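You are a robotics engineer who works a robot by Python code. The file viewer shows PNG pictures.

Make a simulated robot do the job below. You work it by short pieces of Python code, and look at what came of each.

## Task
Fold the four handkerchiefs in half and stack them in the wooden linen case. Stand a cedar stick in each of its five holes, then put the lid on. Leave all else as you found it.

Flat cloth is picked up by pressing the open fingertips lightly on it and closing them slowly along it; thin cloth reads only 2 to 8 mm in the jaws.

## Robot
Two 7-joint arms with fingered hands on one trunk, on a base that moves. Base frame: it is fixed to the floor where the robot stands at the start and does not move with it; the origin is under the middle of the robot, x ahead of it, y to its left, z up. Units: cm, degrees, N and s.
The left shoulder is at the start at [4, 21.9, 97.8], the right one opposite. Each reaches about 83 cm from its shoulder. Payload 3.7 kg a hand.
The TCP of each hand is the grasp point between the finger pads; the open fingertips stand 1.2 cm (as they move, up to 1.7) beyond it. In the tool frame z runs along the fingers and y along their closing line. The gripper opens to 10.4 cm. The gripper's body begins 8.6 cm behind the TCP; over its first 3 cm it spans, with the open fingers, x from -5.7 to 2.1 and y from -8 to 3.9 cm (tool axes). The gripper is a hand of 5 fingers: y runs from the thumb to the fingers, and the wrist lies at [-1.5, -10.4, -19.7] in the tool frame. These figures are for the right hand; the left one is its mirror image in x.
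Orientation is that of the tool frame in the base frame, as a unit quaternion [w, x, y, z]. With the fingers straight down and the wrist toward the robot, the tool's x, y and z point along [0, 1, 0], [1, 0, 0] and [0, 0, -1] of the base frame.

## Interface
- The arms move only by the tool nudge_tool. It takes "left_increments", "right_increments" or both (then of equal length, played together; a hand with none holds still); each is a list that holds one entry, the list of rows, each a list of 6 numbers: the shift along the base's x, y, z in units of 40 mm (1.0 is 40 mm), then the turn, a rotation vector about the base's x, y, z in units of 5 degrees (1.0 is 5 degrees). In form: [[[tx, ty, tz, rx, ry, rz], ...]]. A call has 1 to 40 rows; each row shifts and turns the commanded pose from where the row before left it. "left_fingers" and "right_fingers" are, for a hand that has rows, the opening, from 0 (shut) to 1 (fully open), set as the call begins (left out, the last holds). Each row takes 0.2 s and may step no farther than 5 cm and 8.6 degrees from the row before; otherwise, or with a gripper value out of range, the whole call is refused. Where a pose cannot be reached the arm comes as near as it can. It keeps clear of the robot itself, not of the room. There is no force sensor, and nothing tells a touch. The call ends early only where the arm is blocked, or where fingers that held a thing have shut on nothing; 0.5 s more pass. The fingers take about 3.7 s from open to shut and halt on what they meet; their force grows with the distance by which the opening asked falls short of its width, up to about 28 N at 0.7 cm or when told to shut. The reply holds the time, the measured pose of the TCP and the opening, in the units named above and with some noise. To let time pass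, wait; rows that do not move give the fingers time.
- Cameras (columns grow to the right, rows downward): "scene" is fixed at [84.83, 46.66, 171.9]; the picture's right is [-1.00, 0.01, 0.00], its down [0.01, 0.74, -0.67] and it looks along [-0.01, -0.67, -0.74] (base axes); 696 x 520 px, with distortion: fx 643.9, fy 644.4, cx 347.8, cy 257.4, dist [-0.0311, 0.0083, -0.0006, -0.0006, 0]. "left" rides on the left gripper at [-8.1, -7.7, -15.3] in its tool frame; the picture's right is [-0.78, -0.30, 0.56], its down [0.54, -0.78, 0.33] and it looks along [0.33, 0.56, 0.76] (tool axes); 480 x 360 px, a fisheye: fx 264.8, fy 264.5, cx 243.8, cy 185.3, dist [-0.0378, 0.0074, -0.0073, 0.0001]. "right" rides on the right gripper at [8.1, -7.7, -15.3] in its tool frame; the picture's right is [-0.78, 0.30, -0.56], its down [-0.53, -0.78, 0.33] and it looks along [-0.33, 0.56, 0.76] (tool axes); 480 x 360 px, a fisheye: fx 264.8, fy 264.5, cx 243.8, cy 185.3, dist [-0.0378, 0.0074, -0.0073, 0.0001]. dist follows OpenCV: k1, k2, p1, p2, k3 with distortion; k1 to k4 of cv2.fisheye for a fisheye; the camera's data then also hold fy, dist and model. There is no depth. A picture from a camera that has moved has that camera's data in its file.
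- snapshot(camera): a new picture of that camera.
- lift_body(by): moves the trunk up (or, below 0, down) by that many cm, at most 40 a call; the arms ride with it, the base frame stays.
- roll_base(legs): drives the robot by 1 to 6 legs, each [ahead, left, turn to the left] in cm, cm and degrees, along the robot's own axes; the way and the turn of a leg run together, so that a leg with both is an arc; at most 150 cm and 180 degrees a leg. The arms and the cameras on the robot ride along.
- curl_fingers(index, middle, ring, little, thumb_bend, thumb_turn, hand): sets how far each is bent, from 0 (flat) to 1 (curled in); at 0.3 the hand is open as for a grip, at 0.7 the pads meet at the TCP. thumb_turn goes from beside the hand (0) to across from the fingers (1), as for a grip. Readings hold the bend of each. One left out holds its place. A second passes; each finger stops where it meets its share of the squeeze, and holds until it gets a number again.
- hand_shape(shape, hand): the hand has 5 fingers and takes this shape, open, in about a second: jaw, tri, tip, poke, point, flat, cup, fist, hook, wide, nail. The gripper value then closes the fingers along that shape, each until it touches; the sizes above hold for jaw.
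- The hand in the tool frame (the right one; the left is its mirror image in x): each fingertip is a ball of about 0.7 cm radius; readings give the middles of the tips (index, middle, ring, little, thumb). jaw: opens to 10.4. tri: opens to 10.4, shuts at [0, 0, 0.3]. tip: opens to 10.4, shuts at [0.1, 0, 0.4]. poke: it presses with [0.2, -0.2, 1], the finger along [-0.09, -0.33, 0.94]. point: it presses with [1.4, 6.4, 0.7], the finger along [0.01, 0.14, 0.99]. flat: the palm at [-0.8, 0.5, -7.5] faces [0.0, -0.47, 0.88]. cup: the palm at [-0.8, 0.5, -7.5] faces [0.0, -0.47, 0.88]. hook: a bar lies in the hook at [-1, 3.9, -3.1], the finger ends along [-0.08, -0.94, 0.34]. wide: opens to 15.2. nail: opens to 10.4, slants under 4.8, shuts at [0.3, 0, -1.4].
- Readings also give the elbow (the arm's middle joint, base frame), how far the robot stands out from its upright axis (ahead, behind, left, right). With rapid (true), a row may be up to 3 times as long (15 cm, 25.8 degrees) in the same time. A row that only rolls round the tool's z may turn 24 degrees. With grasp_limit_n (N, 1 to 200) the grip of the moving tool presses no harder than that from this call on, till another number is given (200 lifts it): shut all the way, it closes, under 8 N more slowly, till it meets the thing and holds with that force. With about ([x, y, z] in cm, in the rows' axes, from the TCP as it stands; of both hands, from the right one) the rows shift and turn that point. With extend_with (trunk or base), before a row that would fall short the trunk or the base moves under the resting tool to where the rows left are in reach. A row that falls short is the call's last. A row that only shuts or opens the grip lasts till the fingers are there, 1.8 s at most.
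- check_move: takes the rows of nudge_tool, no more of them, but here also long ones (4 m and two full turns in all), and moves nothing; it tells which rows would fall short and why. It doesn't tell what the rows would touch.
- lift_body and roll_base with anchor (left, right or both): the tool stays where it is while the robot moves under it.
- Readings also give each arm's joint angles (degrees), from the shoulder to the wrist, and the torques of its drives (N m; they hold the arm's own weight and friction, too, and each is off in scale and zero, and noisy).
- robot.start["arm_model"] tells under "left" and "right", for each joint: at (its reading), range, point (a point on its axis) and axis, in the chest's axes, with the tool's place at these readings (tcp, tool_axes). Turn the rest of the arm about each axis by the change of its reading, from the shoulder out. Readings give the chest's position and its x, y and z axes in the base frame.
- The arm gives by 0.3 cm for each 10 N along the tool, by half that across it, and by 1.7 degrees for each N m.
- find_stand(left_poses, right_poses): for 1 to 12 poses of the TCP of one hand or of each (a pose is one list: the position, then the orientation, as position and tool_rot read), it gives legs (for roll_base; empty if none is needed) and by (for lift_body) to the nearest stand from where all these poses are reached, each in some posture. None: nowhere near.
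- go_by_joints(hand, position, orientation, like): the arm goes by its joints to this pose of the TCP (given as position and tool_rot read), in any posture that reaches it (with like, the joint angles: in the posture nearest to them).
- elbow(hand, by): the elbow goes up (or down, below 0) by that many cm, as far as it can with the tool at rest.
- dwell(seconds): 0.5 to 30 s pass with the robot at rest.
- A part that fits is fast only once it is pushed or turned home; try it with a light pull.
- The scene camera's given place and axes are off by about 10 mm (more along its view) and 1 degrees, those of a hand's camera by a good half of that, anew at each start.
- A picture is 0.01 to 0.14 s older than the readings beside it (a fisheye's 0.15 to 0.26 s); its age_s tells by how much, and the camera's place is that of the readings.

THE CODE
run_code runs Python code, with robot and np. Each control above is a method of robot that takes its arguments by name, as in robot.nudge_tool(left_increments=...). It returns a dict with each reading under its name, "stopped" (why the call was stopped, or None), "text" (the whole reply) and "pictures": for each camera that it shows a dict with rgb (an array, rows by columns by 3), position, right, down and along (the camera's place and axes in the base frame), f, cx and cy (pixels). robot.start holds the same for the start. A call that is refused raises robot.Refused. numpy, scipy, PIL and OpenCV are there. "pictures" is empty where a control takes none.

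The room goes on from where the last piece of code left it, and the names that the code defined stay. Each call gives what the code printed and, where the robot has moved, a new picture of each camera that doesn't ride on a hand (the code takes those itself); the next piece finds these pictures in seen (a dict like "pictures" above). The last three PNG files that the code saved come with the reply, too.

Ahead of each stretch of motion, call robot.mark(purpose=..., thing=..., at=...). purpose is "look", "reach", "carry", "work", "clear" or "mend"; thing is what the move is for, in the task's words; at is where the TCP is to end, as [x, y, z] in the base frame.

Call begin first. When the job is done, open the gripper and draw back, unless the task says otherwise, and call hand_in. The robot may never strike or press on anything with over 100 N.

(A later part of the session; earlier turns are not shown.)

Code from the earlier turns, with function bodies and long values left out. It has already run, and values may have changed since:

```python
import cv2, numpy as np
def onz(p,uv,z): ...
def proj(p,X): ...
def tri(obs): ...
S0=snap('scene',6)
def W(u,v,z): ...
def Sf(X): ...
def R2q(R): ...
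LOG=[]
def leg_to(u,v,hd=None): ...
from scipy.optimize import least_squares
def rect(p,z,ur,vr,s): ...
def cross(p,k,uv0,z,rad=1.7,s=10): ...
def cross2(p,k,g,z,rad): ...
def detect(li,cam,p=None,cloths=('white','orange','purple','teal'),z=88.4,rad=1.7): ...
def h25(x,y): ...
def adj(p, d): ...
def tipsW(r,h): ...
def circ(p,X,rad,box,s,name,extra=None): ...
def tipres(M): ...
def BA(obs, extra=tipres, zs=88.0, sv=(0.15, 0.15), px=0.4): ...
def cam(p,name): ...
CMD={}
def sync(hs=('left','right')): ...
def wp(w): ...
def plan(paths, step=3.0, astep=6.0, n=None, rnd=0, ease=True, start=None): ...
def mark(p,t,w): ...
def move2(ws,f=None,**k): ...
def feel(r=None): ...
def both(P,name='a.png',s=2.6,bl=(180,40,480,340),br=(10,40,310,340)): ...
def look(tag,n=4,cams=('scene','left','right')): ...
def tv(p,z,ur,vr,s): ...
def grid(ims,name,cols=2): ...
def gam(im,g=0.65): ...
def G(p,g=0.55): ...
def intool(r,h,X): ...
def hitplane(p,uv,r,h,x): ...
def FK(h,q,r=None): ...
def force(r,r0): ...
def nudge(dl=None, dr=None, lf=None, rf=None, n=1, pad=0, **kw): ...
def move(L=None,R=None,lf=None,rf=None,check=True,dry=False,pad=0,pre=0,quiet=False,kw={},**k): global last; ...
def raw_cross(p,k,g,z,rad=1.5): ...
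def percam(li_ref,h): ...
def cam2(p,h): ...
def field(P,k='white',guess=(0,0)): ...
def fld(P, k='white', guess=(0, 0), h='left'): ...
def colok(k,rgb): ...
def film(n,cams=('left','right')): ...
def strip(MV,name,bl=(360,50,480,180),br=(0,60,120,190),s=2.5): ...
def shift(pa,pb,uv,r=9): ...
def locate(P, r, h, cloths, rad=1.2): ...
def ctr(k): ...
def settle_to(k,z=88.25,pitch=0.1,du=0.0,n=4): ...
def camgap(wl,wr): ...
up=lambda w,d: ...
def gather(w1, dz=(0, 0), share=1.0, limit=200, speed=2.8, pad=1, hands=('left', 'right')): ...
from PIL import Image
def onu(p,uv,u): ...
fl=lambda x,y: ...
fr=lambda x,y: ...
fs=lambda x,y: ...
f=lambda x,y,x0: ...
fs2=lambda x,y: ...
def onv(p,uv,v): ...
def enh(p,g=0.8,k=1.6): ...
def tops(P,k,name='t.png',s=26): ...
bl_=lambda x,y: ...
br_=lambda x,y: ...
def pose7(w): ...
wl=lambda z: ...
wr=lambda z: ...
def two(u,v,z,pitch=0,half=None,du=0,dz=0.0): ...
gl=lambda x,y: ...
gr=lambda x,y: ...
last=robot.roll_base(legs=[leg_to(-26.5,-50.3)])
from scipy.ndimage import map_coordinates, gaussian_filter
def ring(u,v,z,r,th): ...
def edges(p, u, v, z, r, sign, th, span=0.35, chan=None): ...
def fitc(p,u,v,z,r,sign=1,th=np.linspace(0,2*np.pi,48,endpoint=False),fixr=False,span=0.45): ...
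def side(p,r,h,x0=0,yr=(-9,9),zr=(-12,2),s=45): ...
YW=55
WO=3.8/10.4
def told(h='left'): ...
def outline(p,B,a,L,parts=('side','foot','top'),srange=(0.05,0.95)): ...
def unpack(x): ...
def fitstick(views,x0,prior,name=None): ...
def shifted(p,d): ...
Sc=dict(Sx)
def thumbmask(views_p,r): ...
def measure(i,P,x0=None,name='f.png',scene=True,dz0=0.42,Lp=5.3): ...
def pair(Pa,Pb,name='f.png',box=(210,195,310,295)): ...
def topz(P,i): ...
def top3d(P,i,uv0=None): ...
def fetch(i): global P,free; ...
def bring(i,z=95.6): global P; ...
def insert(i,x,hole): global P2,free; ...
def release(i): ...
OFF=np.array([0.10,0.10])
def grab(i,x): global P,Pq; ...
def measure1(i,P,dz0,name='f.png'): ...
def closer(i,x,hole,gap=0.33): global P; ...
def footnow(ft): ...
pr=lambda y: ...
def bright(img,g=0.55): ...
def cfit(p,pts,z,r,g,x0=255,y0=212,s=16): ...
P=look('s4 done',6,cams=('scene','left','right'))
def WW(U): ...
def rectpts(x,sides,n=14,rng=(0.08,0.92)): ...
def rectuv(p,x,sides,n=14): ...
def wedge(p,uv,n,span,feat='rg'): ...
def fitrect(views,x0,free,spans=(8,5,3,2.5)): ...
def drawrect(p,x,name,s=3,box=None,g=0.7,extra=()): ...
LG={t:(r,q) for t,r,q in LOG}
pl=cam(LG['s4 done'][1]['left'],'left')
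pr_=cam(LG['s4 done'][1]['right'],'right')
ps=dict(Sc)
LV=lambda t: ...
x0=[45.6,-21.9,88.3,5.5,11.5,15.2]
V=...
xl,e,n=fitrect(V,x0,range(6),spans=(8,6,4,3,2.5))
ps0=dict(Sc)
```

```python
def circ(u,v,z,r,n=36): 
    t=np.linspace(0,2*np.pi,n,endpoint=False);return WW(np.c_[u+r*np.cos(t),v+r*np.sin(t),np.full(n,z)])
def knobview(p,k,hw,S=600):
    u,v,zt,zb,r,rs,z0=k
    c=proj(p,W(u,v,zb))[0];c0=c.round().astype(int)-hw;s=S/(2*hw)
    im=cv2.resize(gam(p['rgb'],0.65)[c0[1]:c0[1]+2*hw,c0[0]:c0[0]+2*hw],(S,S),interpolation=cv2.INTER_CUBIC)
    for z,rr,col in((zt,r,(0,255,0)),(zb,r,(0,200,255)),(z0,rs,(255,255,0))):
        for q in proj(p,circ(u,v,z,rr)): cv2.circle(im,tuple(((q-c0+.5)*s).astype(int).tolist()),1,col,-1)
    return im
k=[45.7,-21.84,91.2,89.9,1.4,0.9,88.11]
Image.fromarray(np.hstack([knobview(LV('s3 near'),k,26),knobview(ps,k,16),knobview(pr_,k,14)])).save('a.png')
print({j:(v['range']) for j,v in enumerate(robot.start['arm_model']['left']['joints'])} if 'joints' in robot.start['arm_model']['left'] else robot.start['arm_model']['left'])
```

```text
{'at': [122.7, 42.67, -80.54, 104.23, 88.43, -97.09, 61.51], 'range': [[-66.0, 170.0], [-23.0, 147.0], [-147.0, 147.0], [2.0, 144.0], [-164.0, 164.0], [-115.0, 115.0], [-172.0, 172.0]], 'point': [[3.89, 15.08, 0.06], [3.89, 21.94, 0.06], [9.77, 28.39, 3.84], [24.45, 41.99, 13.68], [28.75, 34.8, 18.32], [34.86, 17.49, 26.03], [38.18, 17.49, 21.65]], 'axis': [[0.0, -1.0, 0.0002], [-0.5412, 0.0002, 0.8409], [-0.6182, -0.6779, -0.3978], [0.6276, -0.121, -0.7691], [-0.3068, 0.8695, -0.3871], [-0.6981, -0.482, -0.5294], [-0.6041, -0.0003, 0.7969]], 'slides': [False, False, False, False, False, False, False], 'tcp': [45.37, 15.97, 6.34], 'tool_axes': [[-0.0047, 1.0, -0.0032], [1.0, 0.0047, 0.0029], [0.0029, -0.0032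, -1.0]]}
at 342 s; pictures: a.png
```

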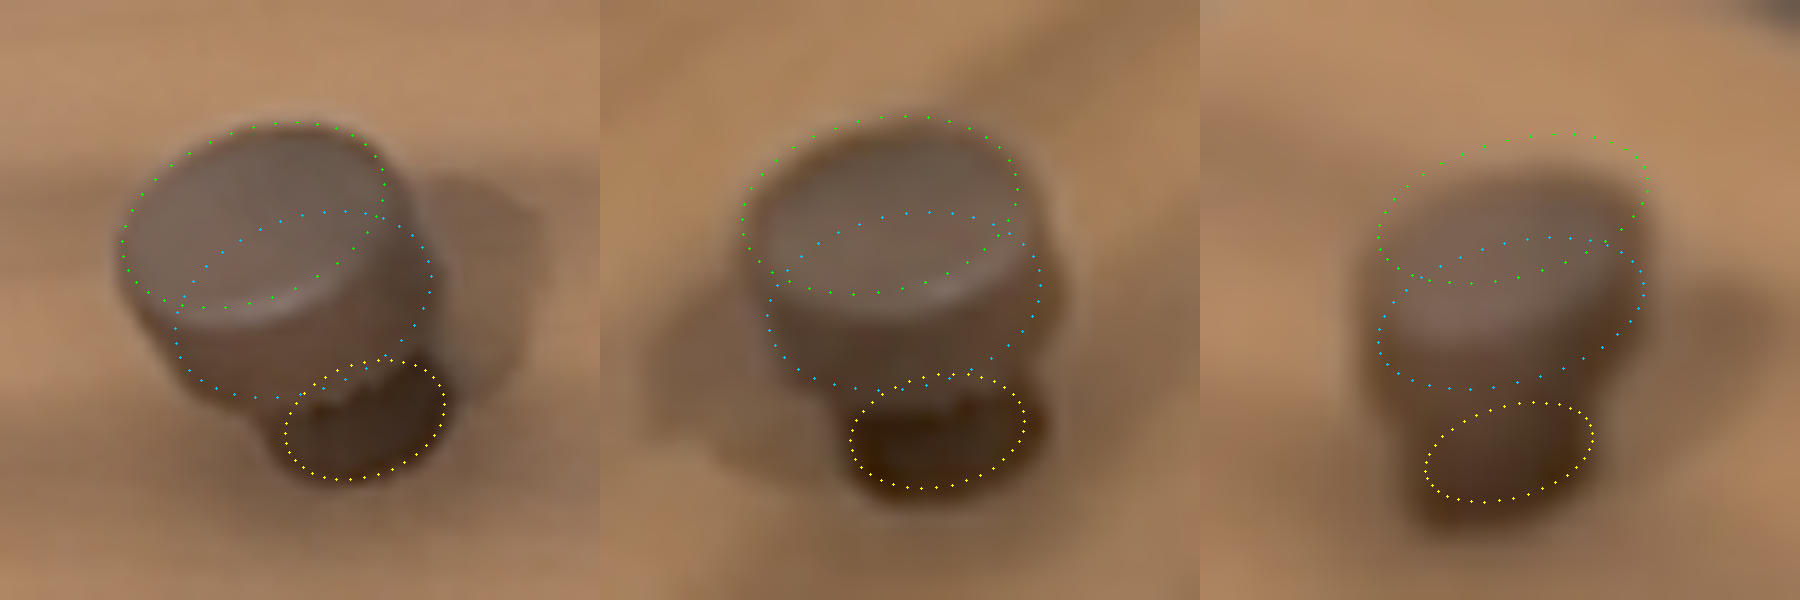

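```python
xc=[16.52,-22.0,94.55,0.4,11.72,15.22]
print([t for t,r,q in LOG][:84])
print(type(S0), S0.keys() if hasattr(S0,'keys') else '')
s0=dict(Sc);s0['rgb']=S0['rgb'] if 'rgb' in S0 else S0['scene']['rgb']
drawrect(s0,xc,'a.png',5,(160,150,410,370))
drawrect(ps,xc,'b.png',5,(160,150,410,370))
drawrect(LV('s3 near'),xc,'c.png',4,(170,130,430,360))
```

```text
['start', 'lifted', 'half', 'stand', 'hover1', 'white low', 'white touch', 'white touch2', 'white half shut', 'white half shut2', 'white touch3', 'white touch4', 'white half2', 'white shut', 'white lift1', 'w4 touch', 'w4 step1', 'w4 step2', 'w4 step3', 'w4 step4', 'w4 step4b', 'w4 lift', 'w4 lift2', 'w5 open', 'tip open', 'tip touch', 'tip shut', 'tip lift', 'white hang', 'white over case', 'white laid', 'white open', 'white done', 'orange hover', 'orange touch', 'orange touch2', 'orange shut', 'orange touch3', 'orange smooth', 'orange touch4', 'orange gather', 'orange shut2', 'orange shut3', 'orange shut4', 'orange shut5', 'orange shut6', 'orange stall', 'orange close', 'orange close2', 'orange shut', 'orange lift1', 'orange up', 'orange over', 'orange far', 'orange L', 'orange L2', 'orange L3', 'orange L4', 'orange L5', 'orange L6', 'orange L7', 'orange L8', 'orange L9', 'orange L10', 'orange L11', 'orange L12', 'orange laid', 'purple hover', 'purple touch', 'purple touch2', 'purple g1', 'purple g2', 'purple g3', 'purple g4', 'purple hop', 'purple straddle', 'purple shut', 'purple lift1', 'purple up', 'purple over', 'purple lay1', 'purple lay2', 'purple laid', 'rolled']
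<class 'dict'> dict_keys(['position', 'right', 'down', 'along', 'f', 'cx', 'cy', 'fy', 'dist', 'model', 'age_s', 'rgb'])
at 342 s; pictures: a.png, b.png, c.png
```

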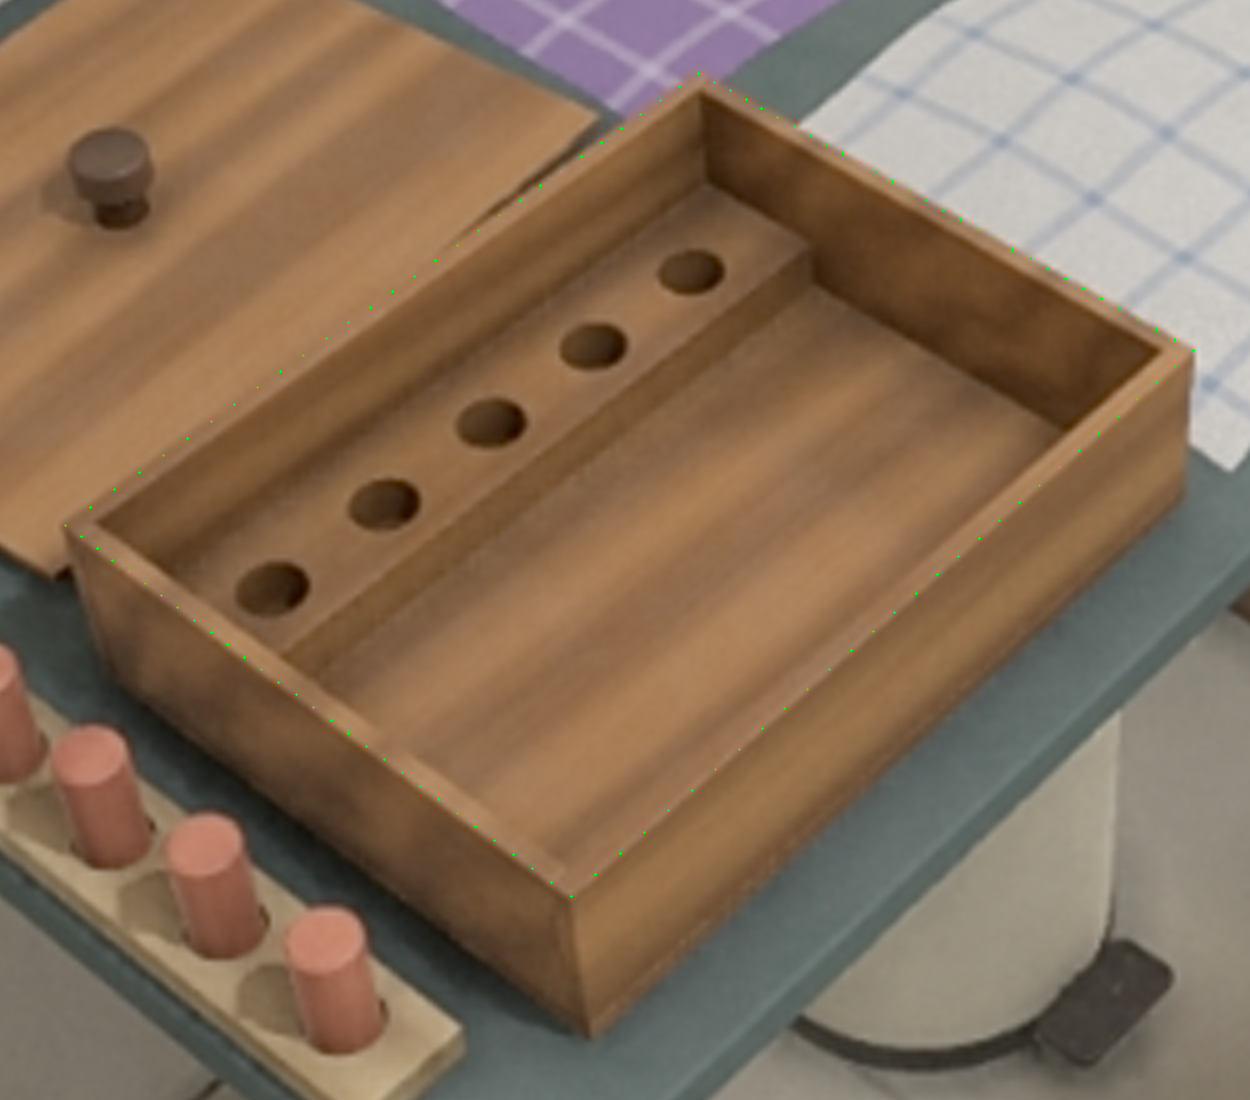

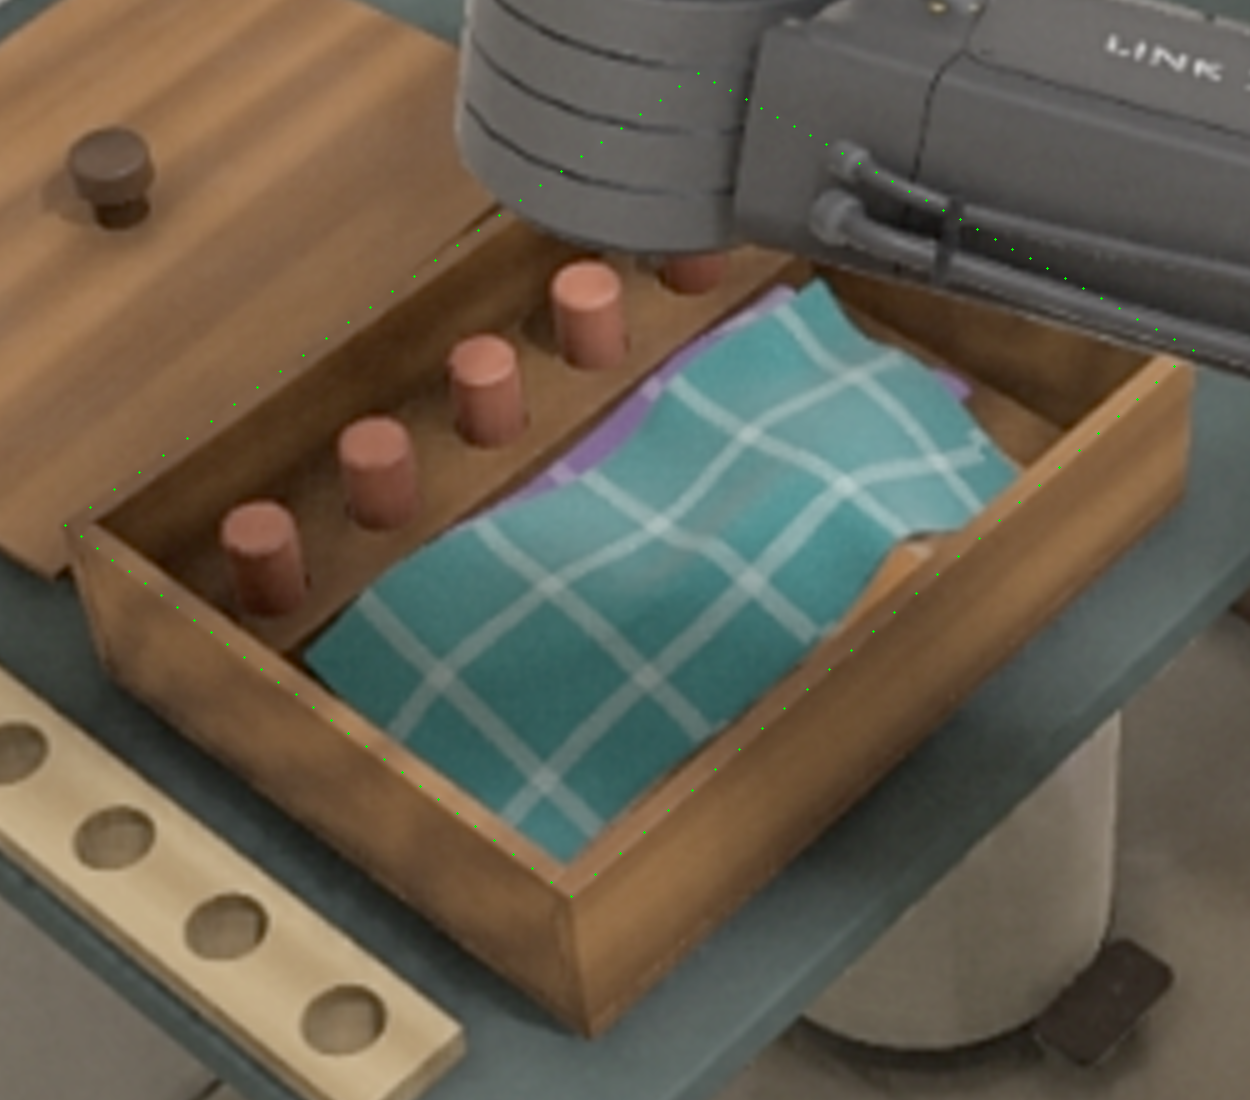

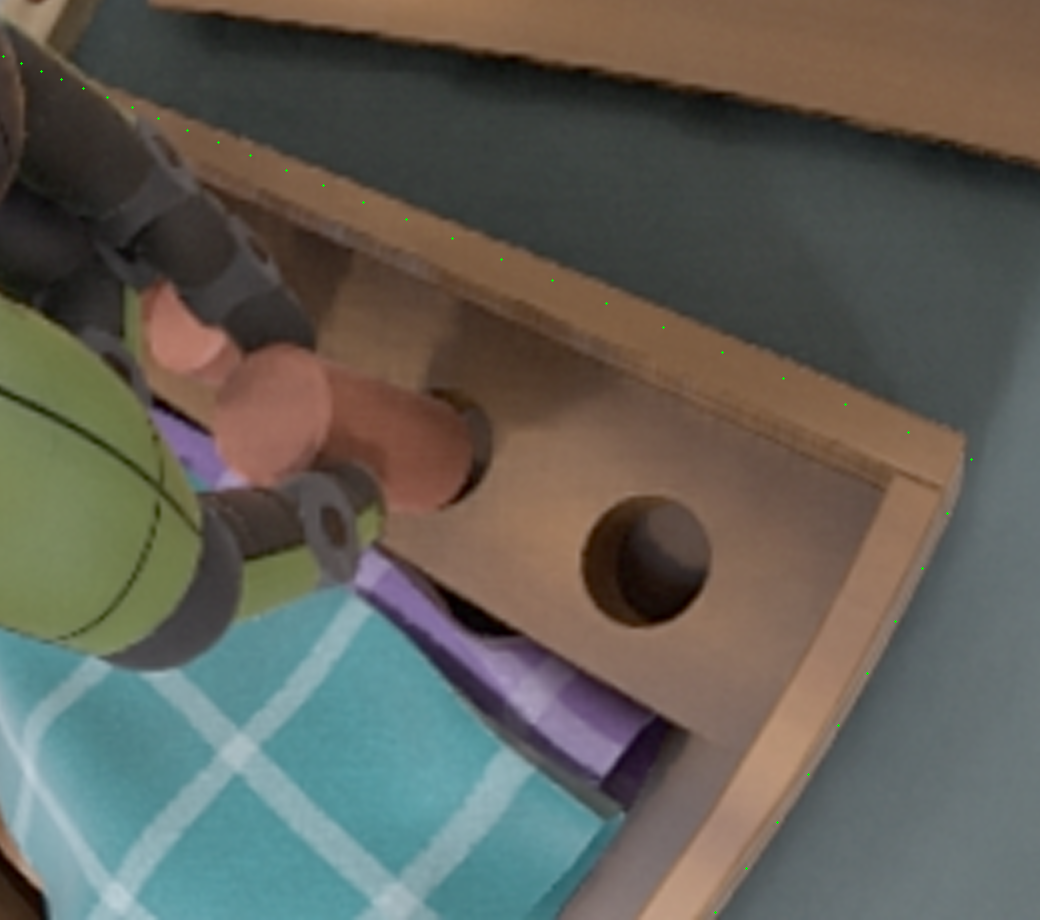

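```python
print(OFF,WO*10.4,last['left_elbow'],Sf(last['left_elbow']))
T=Sf(CMD['left'][0])
for yw in (0,20,35,55):
    print(yw)
    move(L=[(T[0],T[1],99,YW,0,0),(45.6,-21.9,98,yw,0,0),(45.6,-21.9,90.7,yw,0,0),(45.6,-21.9,101,yw,0,0),(16.7,-21.9,101,yw-5.4,0,0),(16.7,-21.9,97,yw-5.4,0,0)],step=4.5,dry=True)
```

```text
[0.1 0.1] 3.8 [92.2, -14.99, 122.1] [  5.06 -14.08 122.1 ]
0
CHECK 23 every row is in reach
20
CHECK 19 every row is in reach
35
CHECK 19 every row is in reach
55
CHECK 19 left hand would fall short: row 8 (row 8: the arm is stretched; short by 1.1 cm and 0.0 degrees; another posture of the arm reaches the last pose; with extend_with the robot looks for a place from which the rows are in reach)
at 342 s; pictures: scene
```

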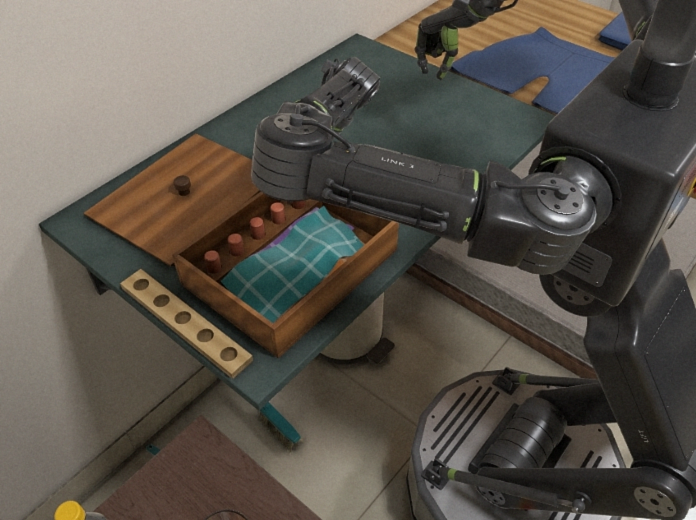

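```python
YL=18
T=Sf(CMD['left'][0]);K=np.array([45.67,-21.85])
mark('reach','lid',(K[0],K[1],90.7))
move(L=[(T[0],T[1],99,YW,0,0),(K[0]-0.1,K[1]-0.05,98.5,YL,0,0),(K[0]-0.1,K[1]-0.05,93.2,YL,0,0)],lf=4.8/10.4,step=3,rnd=2.2)
P=look('lid hover',8,cams=('scene','left','right'));p=cam(P['left'],'left')
print(np.array(last['left_fingertips']))
Image.fromarray(P['left']['rgb']).resize((1200,900),Image.BICUBIC).save('a.png')
k=[45.67,-21.85,91.1,89.8,1.5,1.0,88.11]
Image.fromarray(knobview(p,k,45,900)).save('b.png')
sc=dict(Sc);sc['rgb']=P['scene']['rgb'];drawrect(sc,xc,'c.png',4,(60,100,410,370))
```

```text
stopped None t 345.8 base [44.81, -22.21, -39.1] baseS [-26.35 -50.29] chest z 117.61
  left [ 45.62 -22.02  93.25] ypr [17.81  0.13  0.22] w 4.71 q [90.0, 23.8, -102.4, 43.3, 73.0, -53.0, 46.1]
  right [ 18.02 -64.29 105.93] ypr [-0.1   2.24  9.12] w 1.9 q [105.5, 53.8, -90.6, 126.2, -107.6, 77.4, -100.3]
[[ 0.04  3.08  0.38]
 [ 0.92 -0.45 -4.68]
 [ 2.48 -0.72 -5.5 ]
 [ 3.72 -0.88 -6.25]
 [-0.02 -3.23  0.39]]
at 346 s; pictures: scene, a.png, b.png, c.png
```

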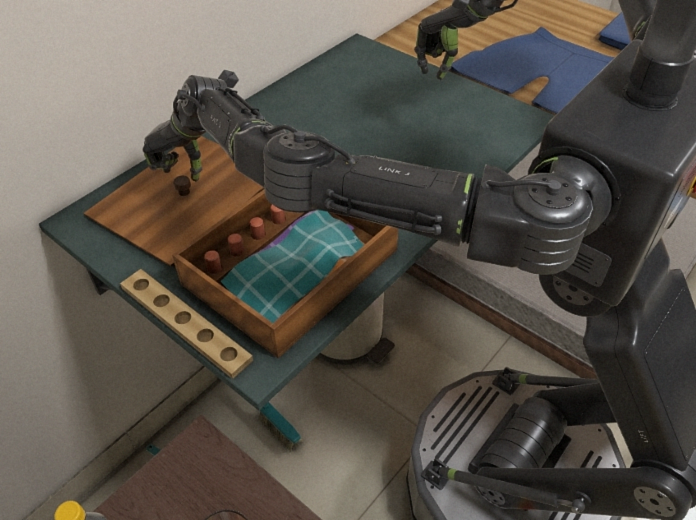

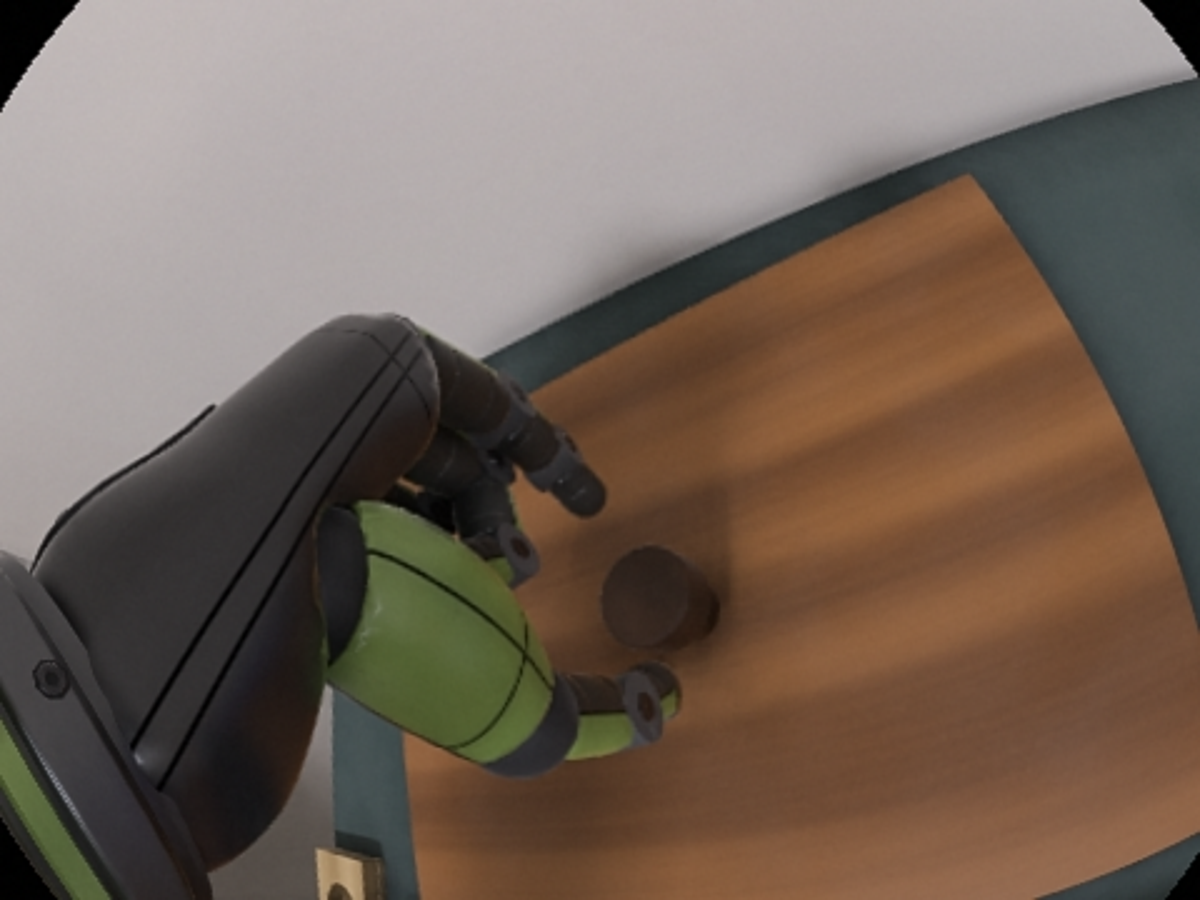

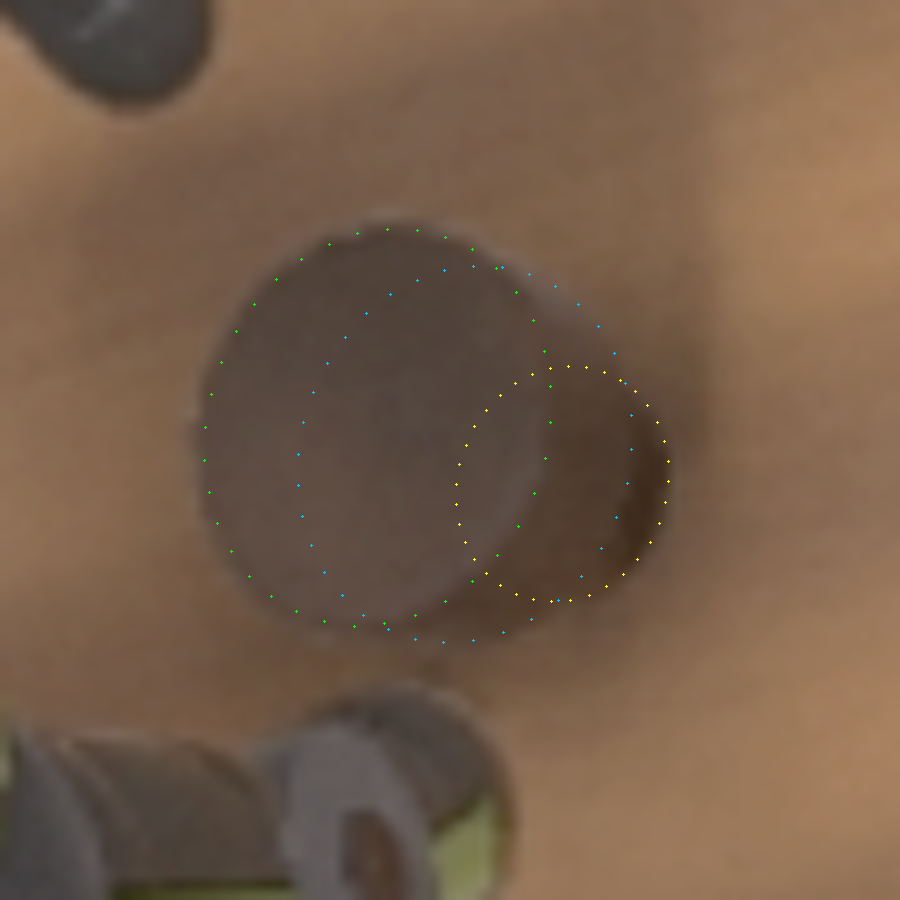

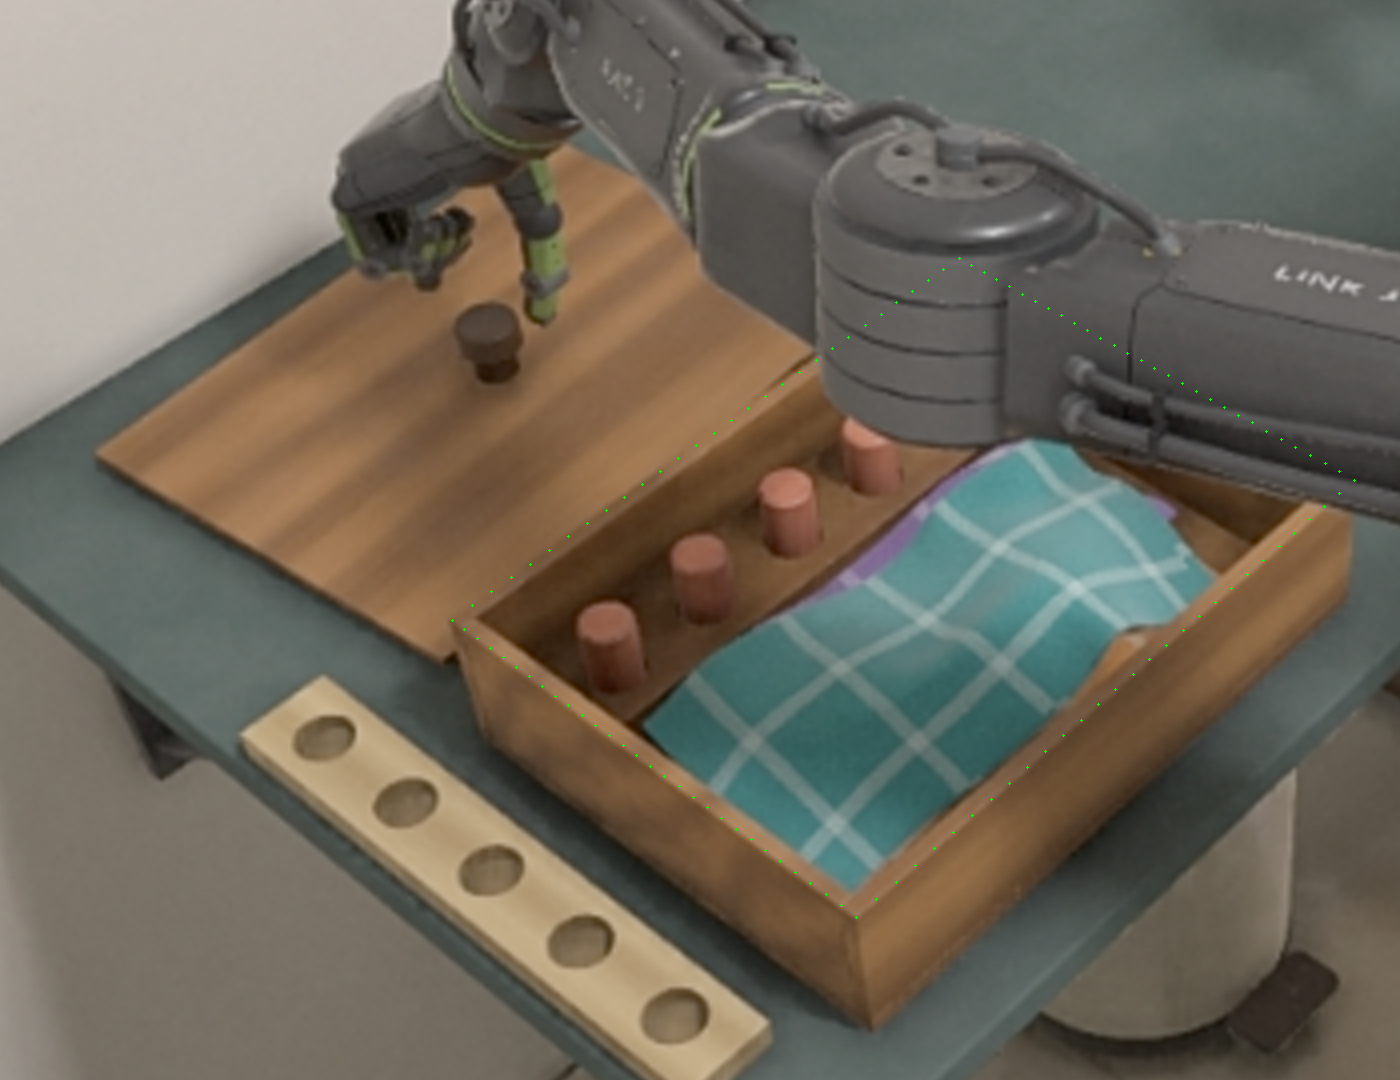

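```python
xl[4],xl[5]=11.70,15.2
SIDES=[('far',0.04,0.62),('right',0.06,0.95),('near',0.02,0.1),('left',0.03,0.25)]
xh,e,n=fitrect([(p,SIDES)],xl,[0,1,2,3],spans=(6,4,3,2.5));print(xh.round(2),e,n)
drawrect(p,xh,'a.png',3)
print(fitc(p,45.7,-21.8,91.1,1.5,sign=1,th=np.radians(np.linspace(0,170,24)),fixr=True))
```

```text
[ 45.63 -21.82  88.25   5.75  11.7   15.2 ] 0.11968887592936243 45
(array([ 45.67, -21.76,   1.5 ]), np.float64(0.011632441998565758), 24)
at 346 s; pictures: a.png
```

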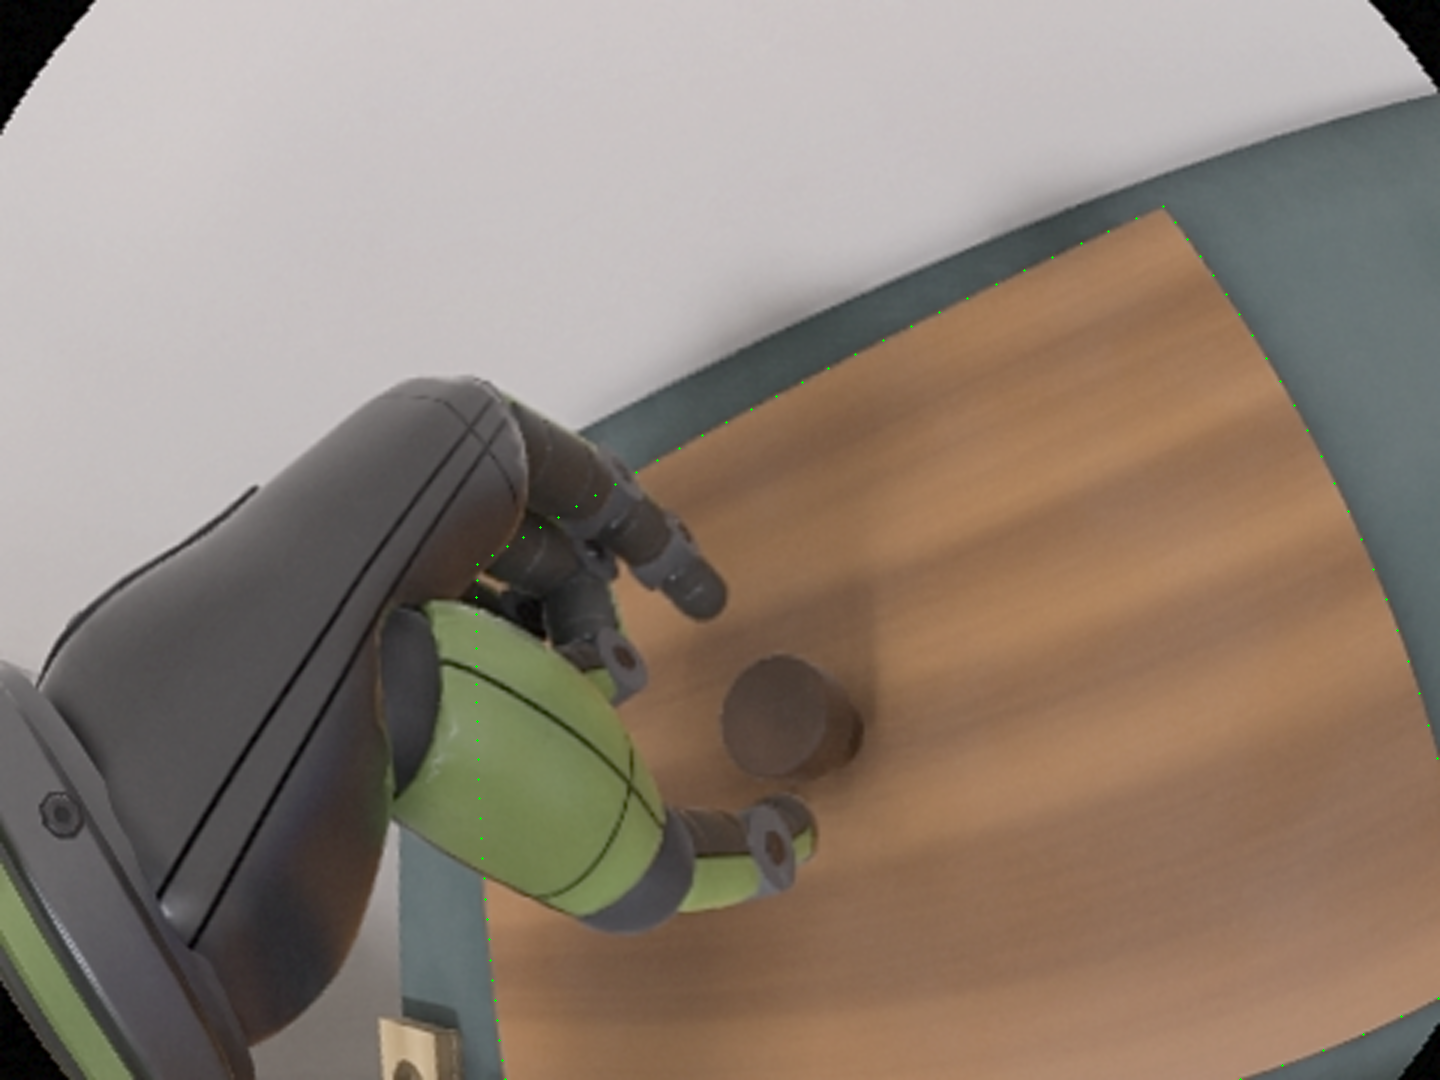

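```python
d=np.array([45.5,-21.85,90.82])-told()
nudge(d,None,n=3,pad=1)
Pa=look('lid down',4,cams=('left',));free=last
assert np.linalg.norm(told()-[45.5,-21.85,90.82])<0.3
nudge((0,0,0),None,lf=0,n=1,pad=4,grasp_limit_n=22);print(np.array(last['left_fingertips']))
P=look('lid shut',6,cams=('scene','left','right'));p=cam(P['left'],'left')
xg,e,n=fitrect([(p,SIDES[:2]+SIDES[3:])],xh,[0,1,3],spans=(6,4,3,2.5));print(xg.round(2),e,n)
Image.fromarray(np.hstack([cv2.resize(gam(q['left']['rgb'],0.7)[170:320,170:320],None,fx=5,fy=5,interpolation=cv2.INTER_CUBIC) for q in (Pa,P)])).save('a.png')
Image.fromarray(np.hstack([cv2.resize(gam(P['scene']['rgb'],0.7)[140:215,140:215],None,fx=10,fy=10,interpolation=cv2.INTER_CUBIC),cv2.resize(gam(P['right']['rgb'],0.7)[0:75,40:115],None,fx=10,fy=10,interpolation=cv2.INTER_CUBIC)])).save('b.png')
```

```text
stopped None t 346.8 base [44.81, -22.22, -39.1] baseS [-26.34 -50.3 ] chest z 117.61
  left [ 45.43 -21.84  90.77] ypr [17.97  0.13  0.22] w 4.71 q [87.5, 23.8, -102.4, 42.8, 71.6, -50.9, 47.1]
  right [ 18.01 -64.27 105.93] ypr [-0.1   2.24  9.12] w 1.9 q [105.5, 53.7, -90.6, 126.2, -107.6, 77.4, -100.3]
stopped None t 349.4 base [44.81, -22.21, -39.1] baseS [-26.35 -50.29] chest z 117.61
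  left [ 45.43 -21.9   90.78] ypr [17.81  0.13  0.22] w 2.66 q [87.5, 23.8, -102.4, 42.9, 71.5, -50.8, 47.0]
  right [ 18.01 -64.3  105.92] ypr [-0.1   2.24  9.12] w 1.9 q [105.5, 53.7, -90.6, 126.2, -107.6, 77.3, -100.3]
[[-0.04  2.14  0.27]
 [ 0.92 -0.38 -5.67]
 [ 2.5  -0.59 -6.36]
 [ 3.73 -0.54 -6.91]
 [ 0.05 -1.79  0.2 ]]
[ 45.52 -21.74  88.25   6.    11.7   15.2 ] 0.28584027613659097 33
at 349 s; pictures: scene, a.png, b.png
```

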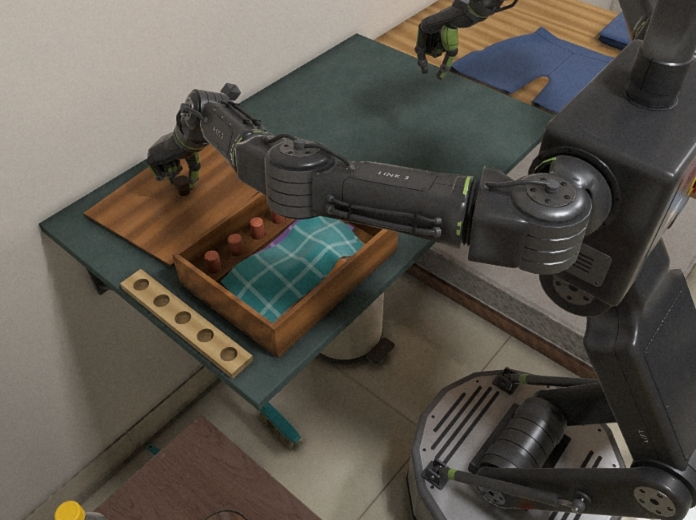

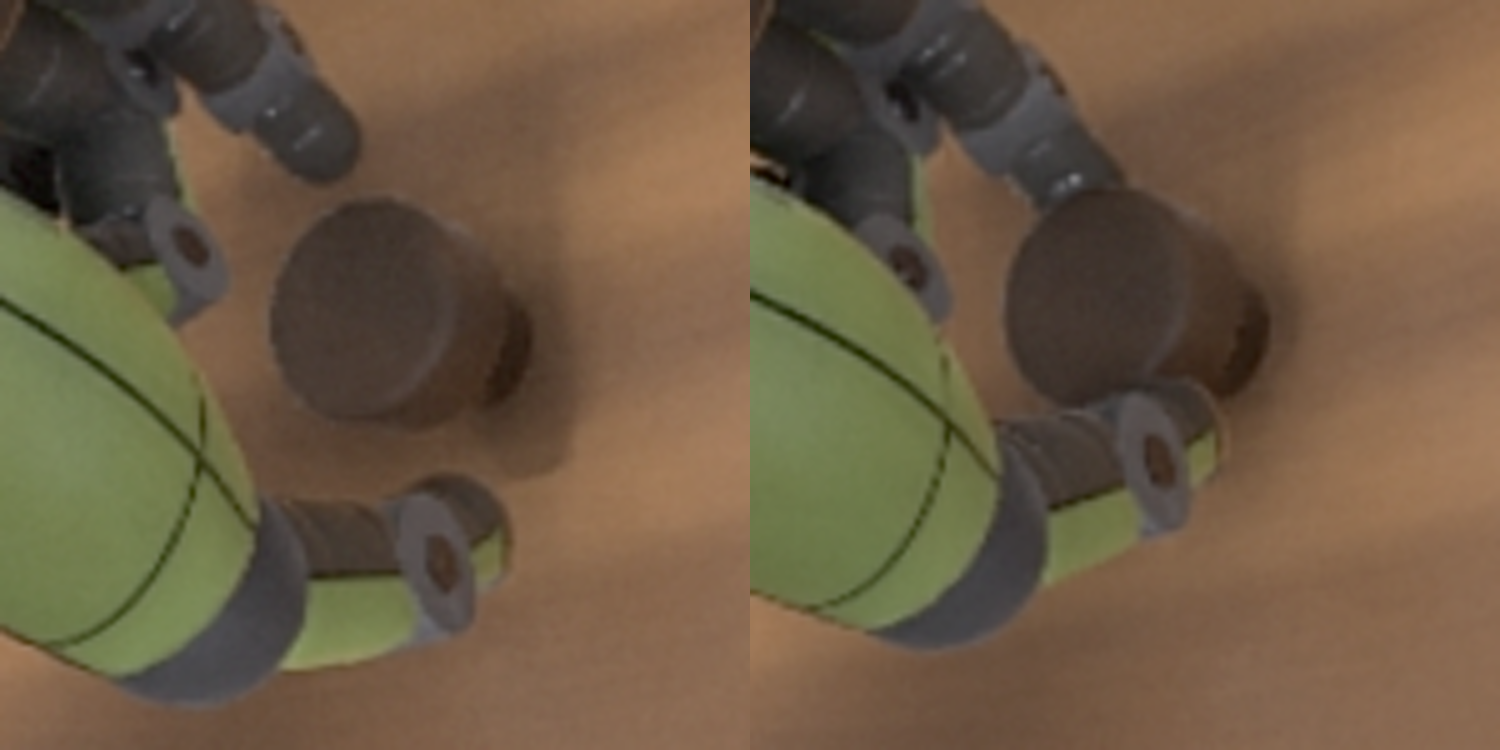

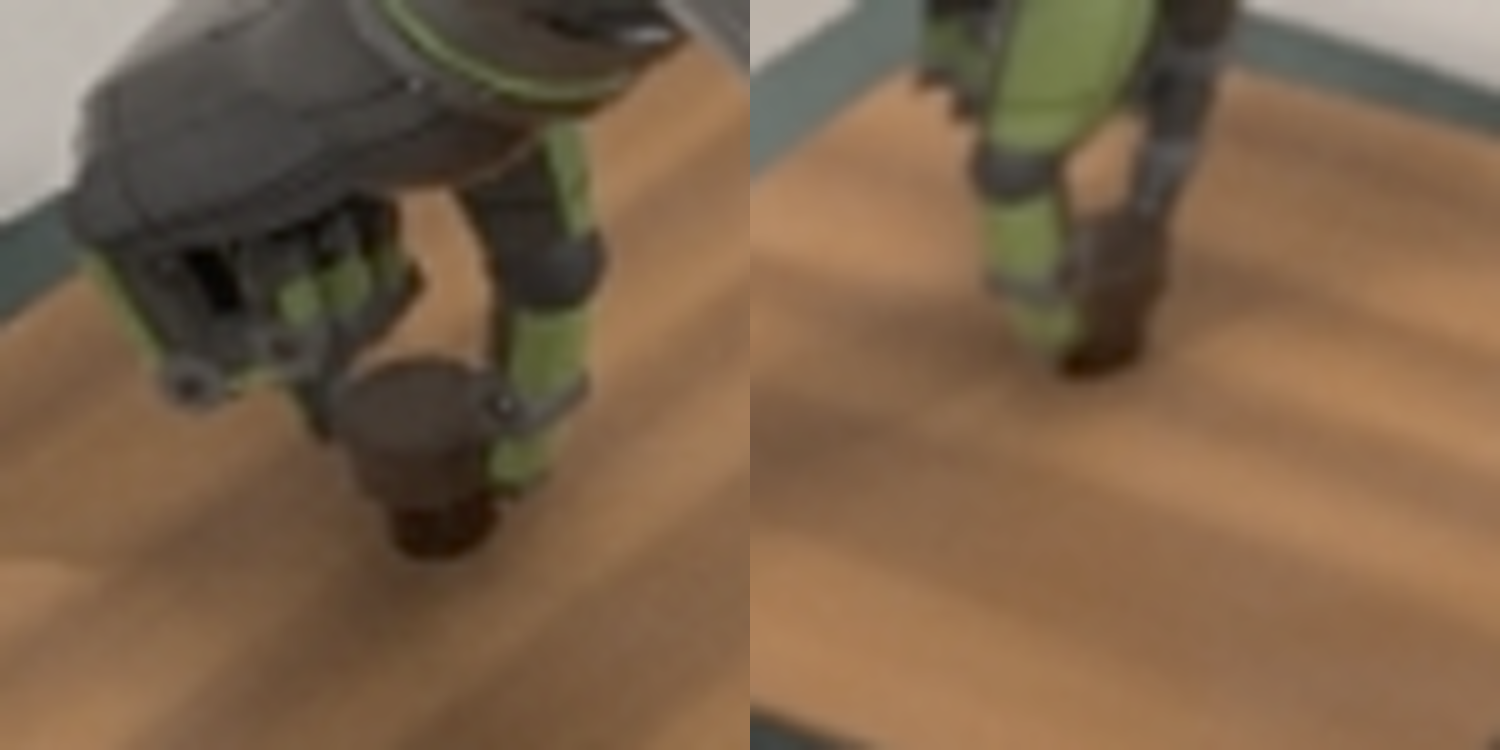

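```python
T=Sf(CMD['left'][0]);Pg=P;rg=last
mark('carry','lid',(16.7,-21.9,97.6))
move(L=[(T[0],T[1],101.5,YL,0,0)],step=1.6)
force(last,rg)
P=look('lid up',6,cams=('scene','left','right'));p=cam(P['left'],'left');print(np.array(last['left_fingertips'])[[0,4]])
Image.fromarray(np.hstack([cv2.resize(gam(q['left']['rgb'],0.7),None,fx=2,fy=2,interpolation=cv2.INTER_CUBIC) for q in (Pg,P)])).save('a.png')
Image.fromarray(cv2.resize(gam(P['right']['rgb'],0.7)[0:200,0:240],None,fx=5,fy=5,interpolation=cv2.INTER_CUBIC)).save('b.png')
```

```text
stopped None t 351.5 base [44.81, -22.21, -39.1] baseS [-26.35 -50.29] chest z 117.57
  left [ 45.49 -21.86 101.52] ypr [17.97  0.19  0.13] w 2.62 q [97.8, 24.8, -100.7, 44.7, 76.2, -60.8, 42.4]
  right [ 18.03 -64.26 105.92] ypr [-0.1   2.24  9.12] w 1.9 q [105.6, 53.8, -90.5, 126.2, -107.5, 77.4, -100.3]
left dtq [ 1.83 -1.64  0.94  0.   -0.02  0.43 -0.01] F -3.3 at y -2.5
right dtq [ 0.11  0.28 -0.33  0.01  0.07  0.01 -0.02] F 0.1 at y 92.1
[[-0.02  2.23  0.31]
 [ 0.   -1.68  0.26]]
at 351 s; pictures: scene, a.png, b.png
```

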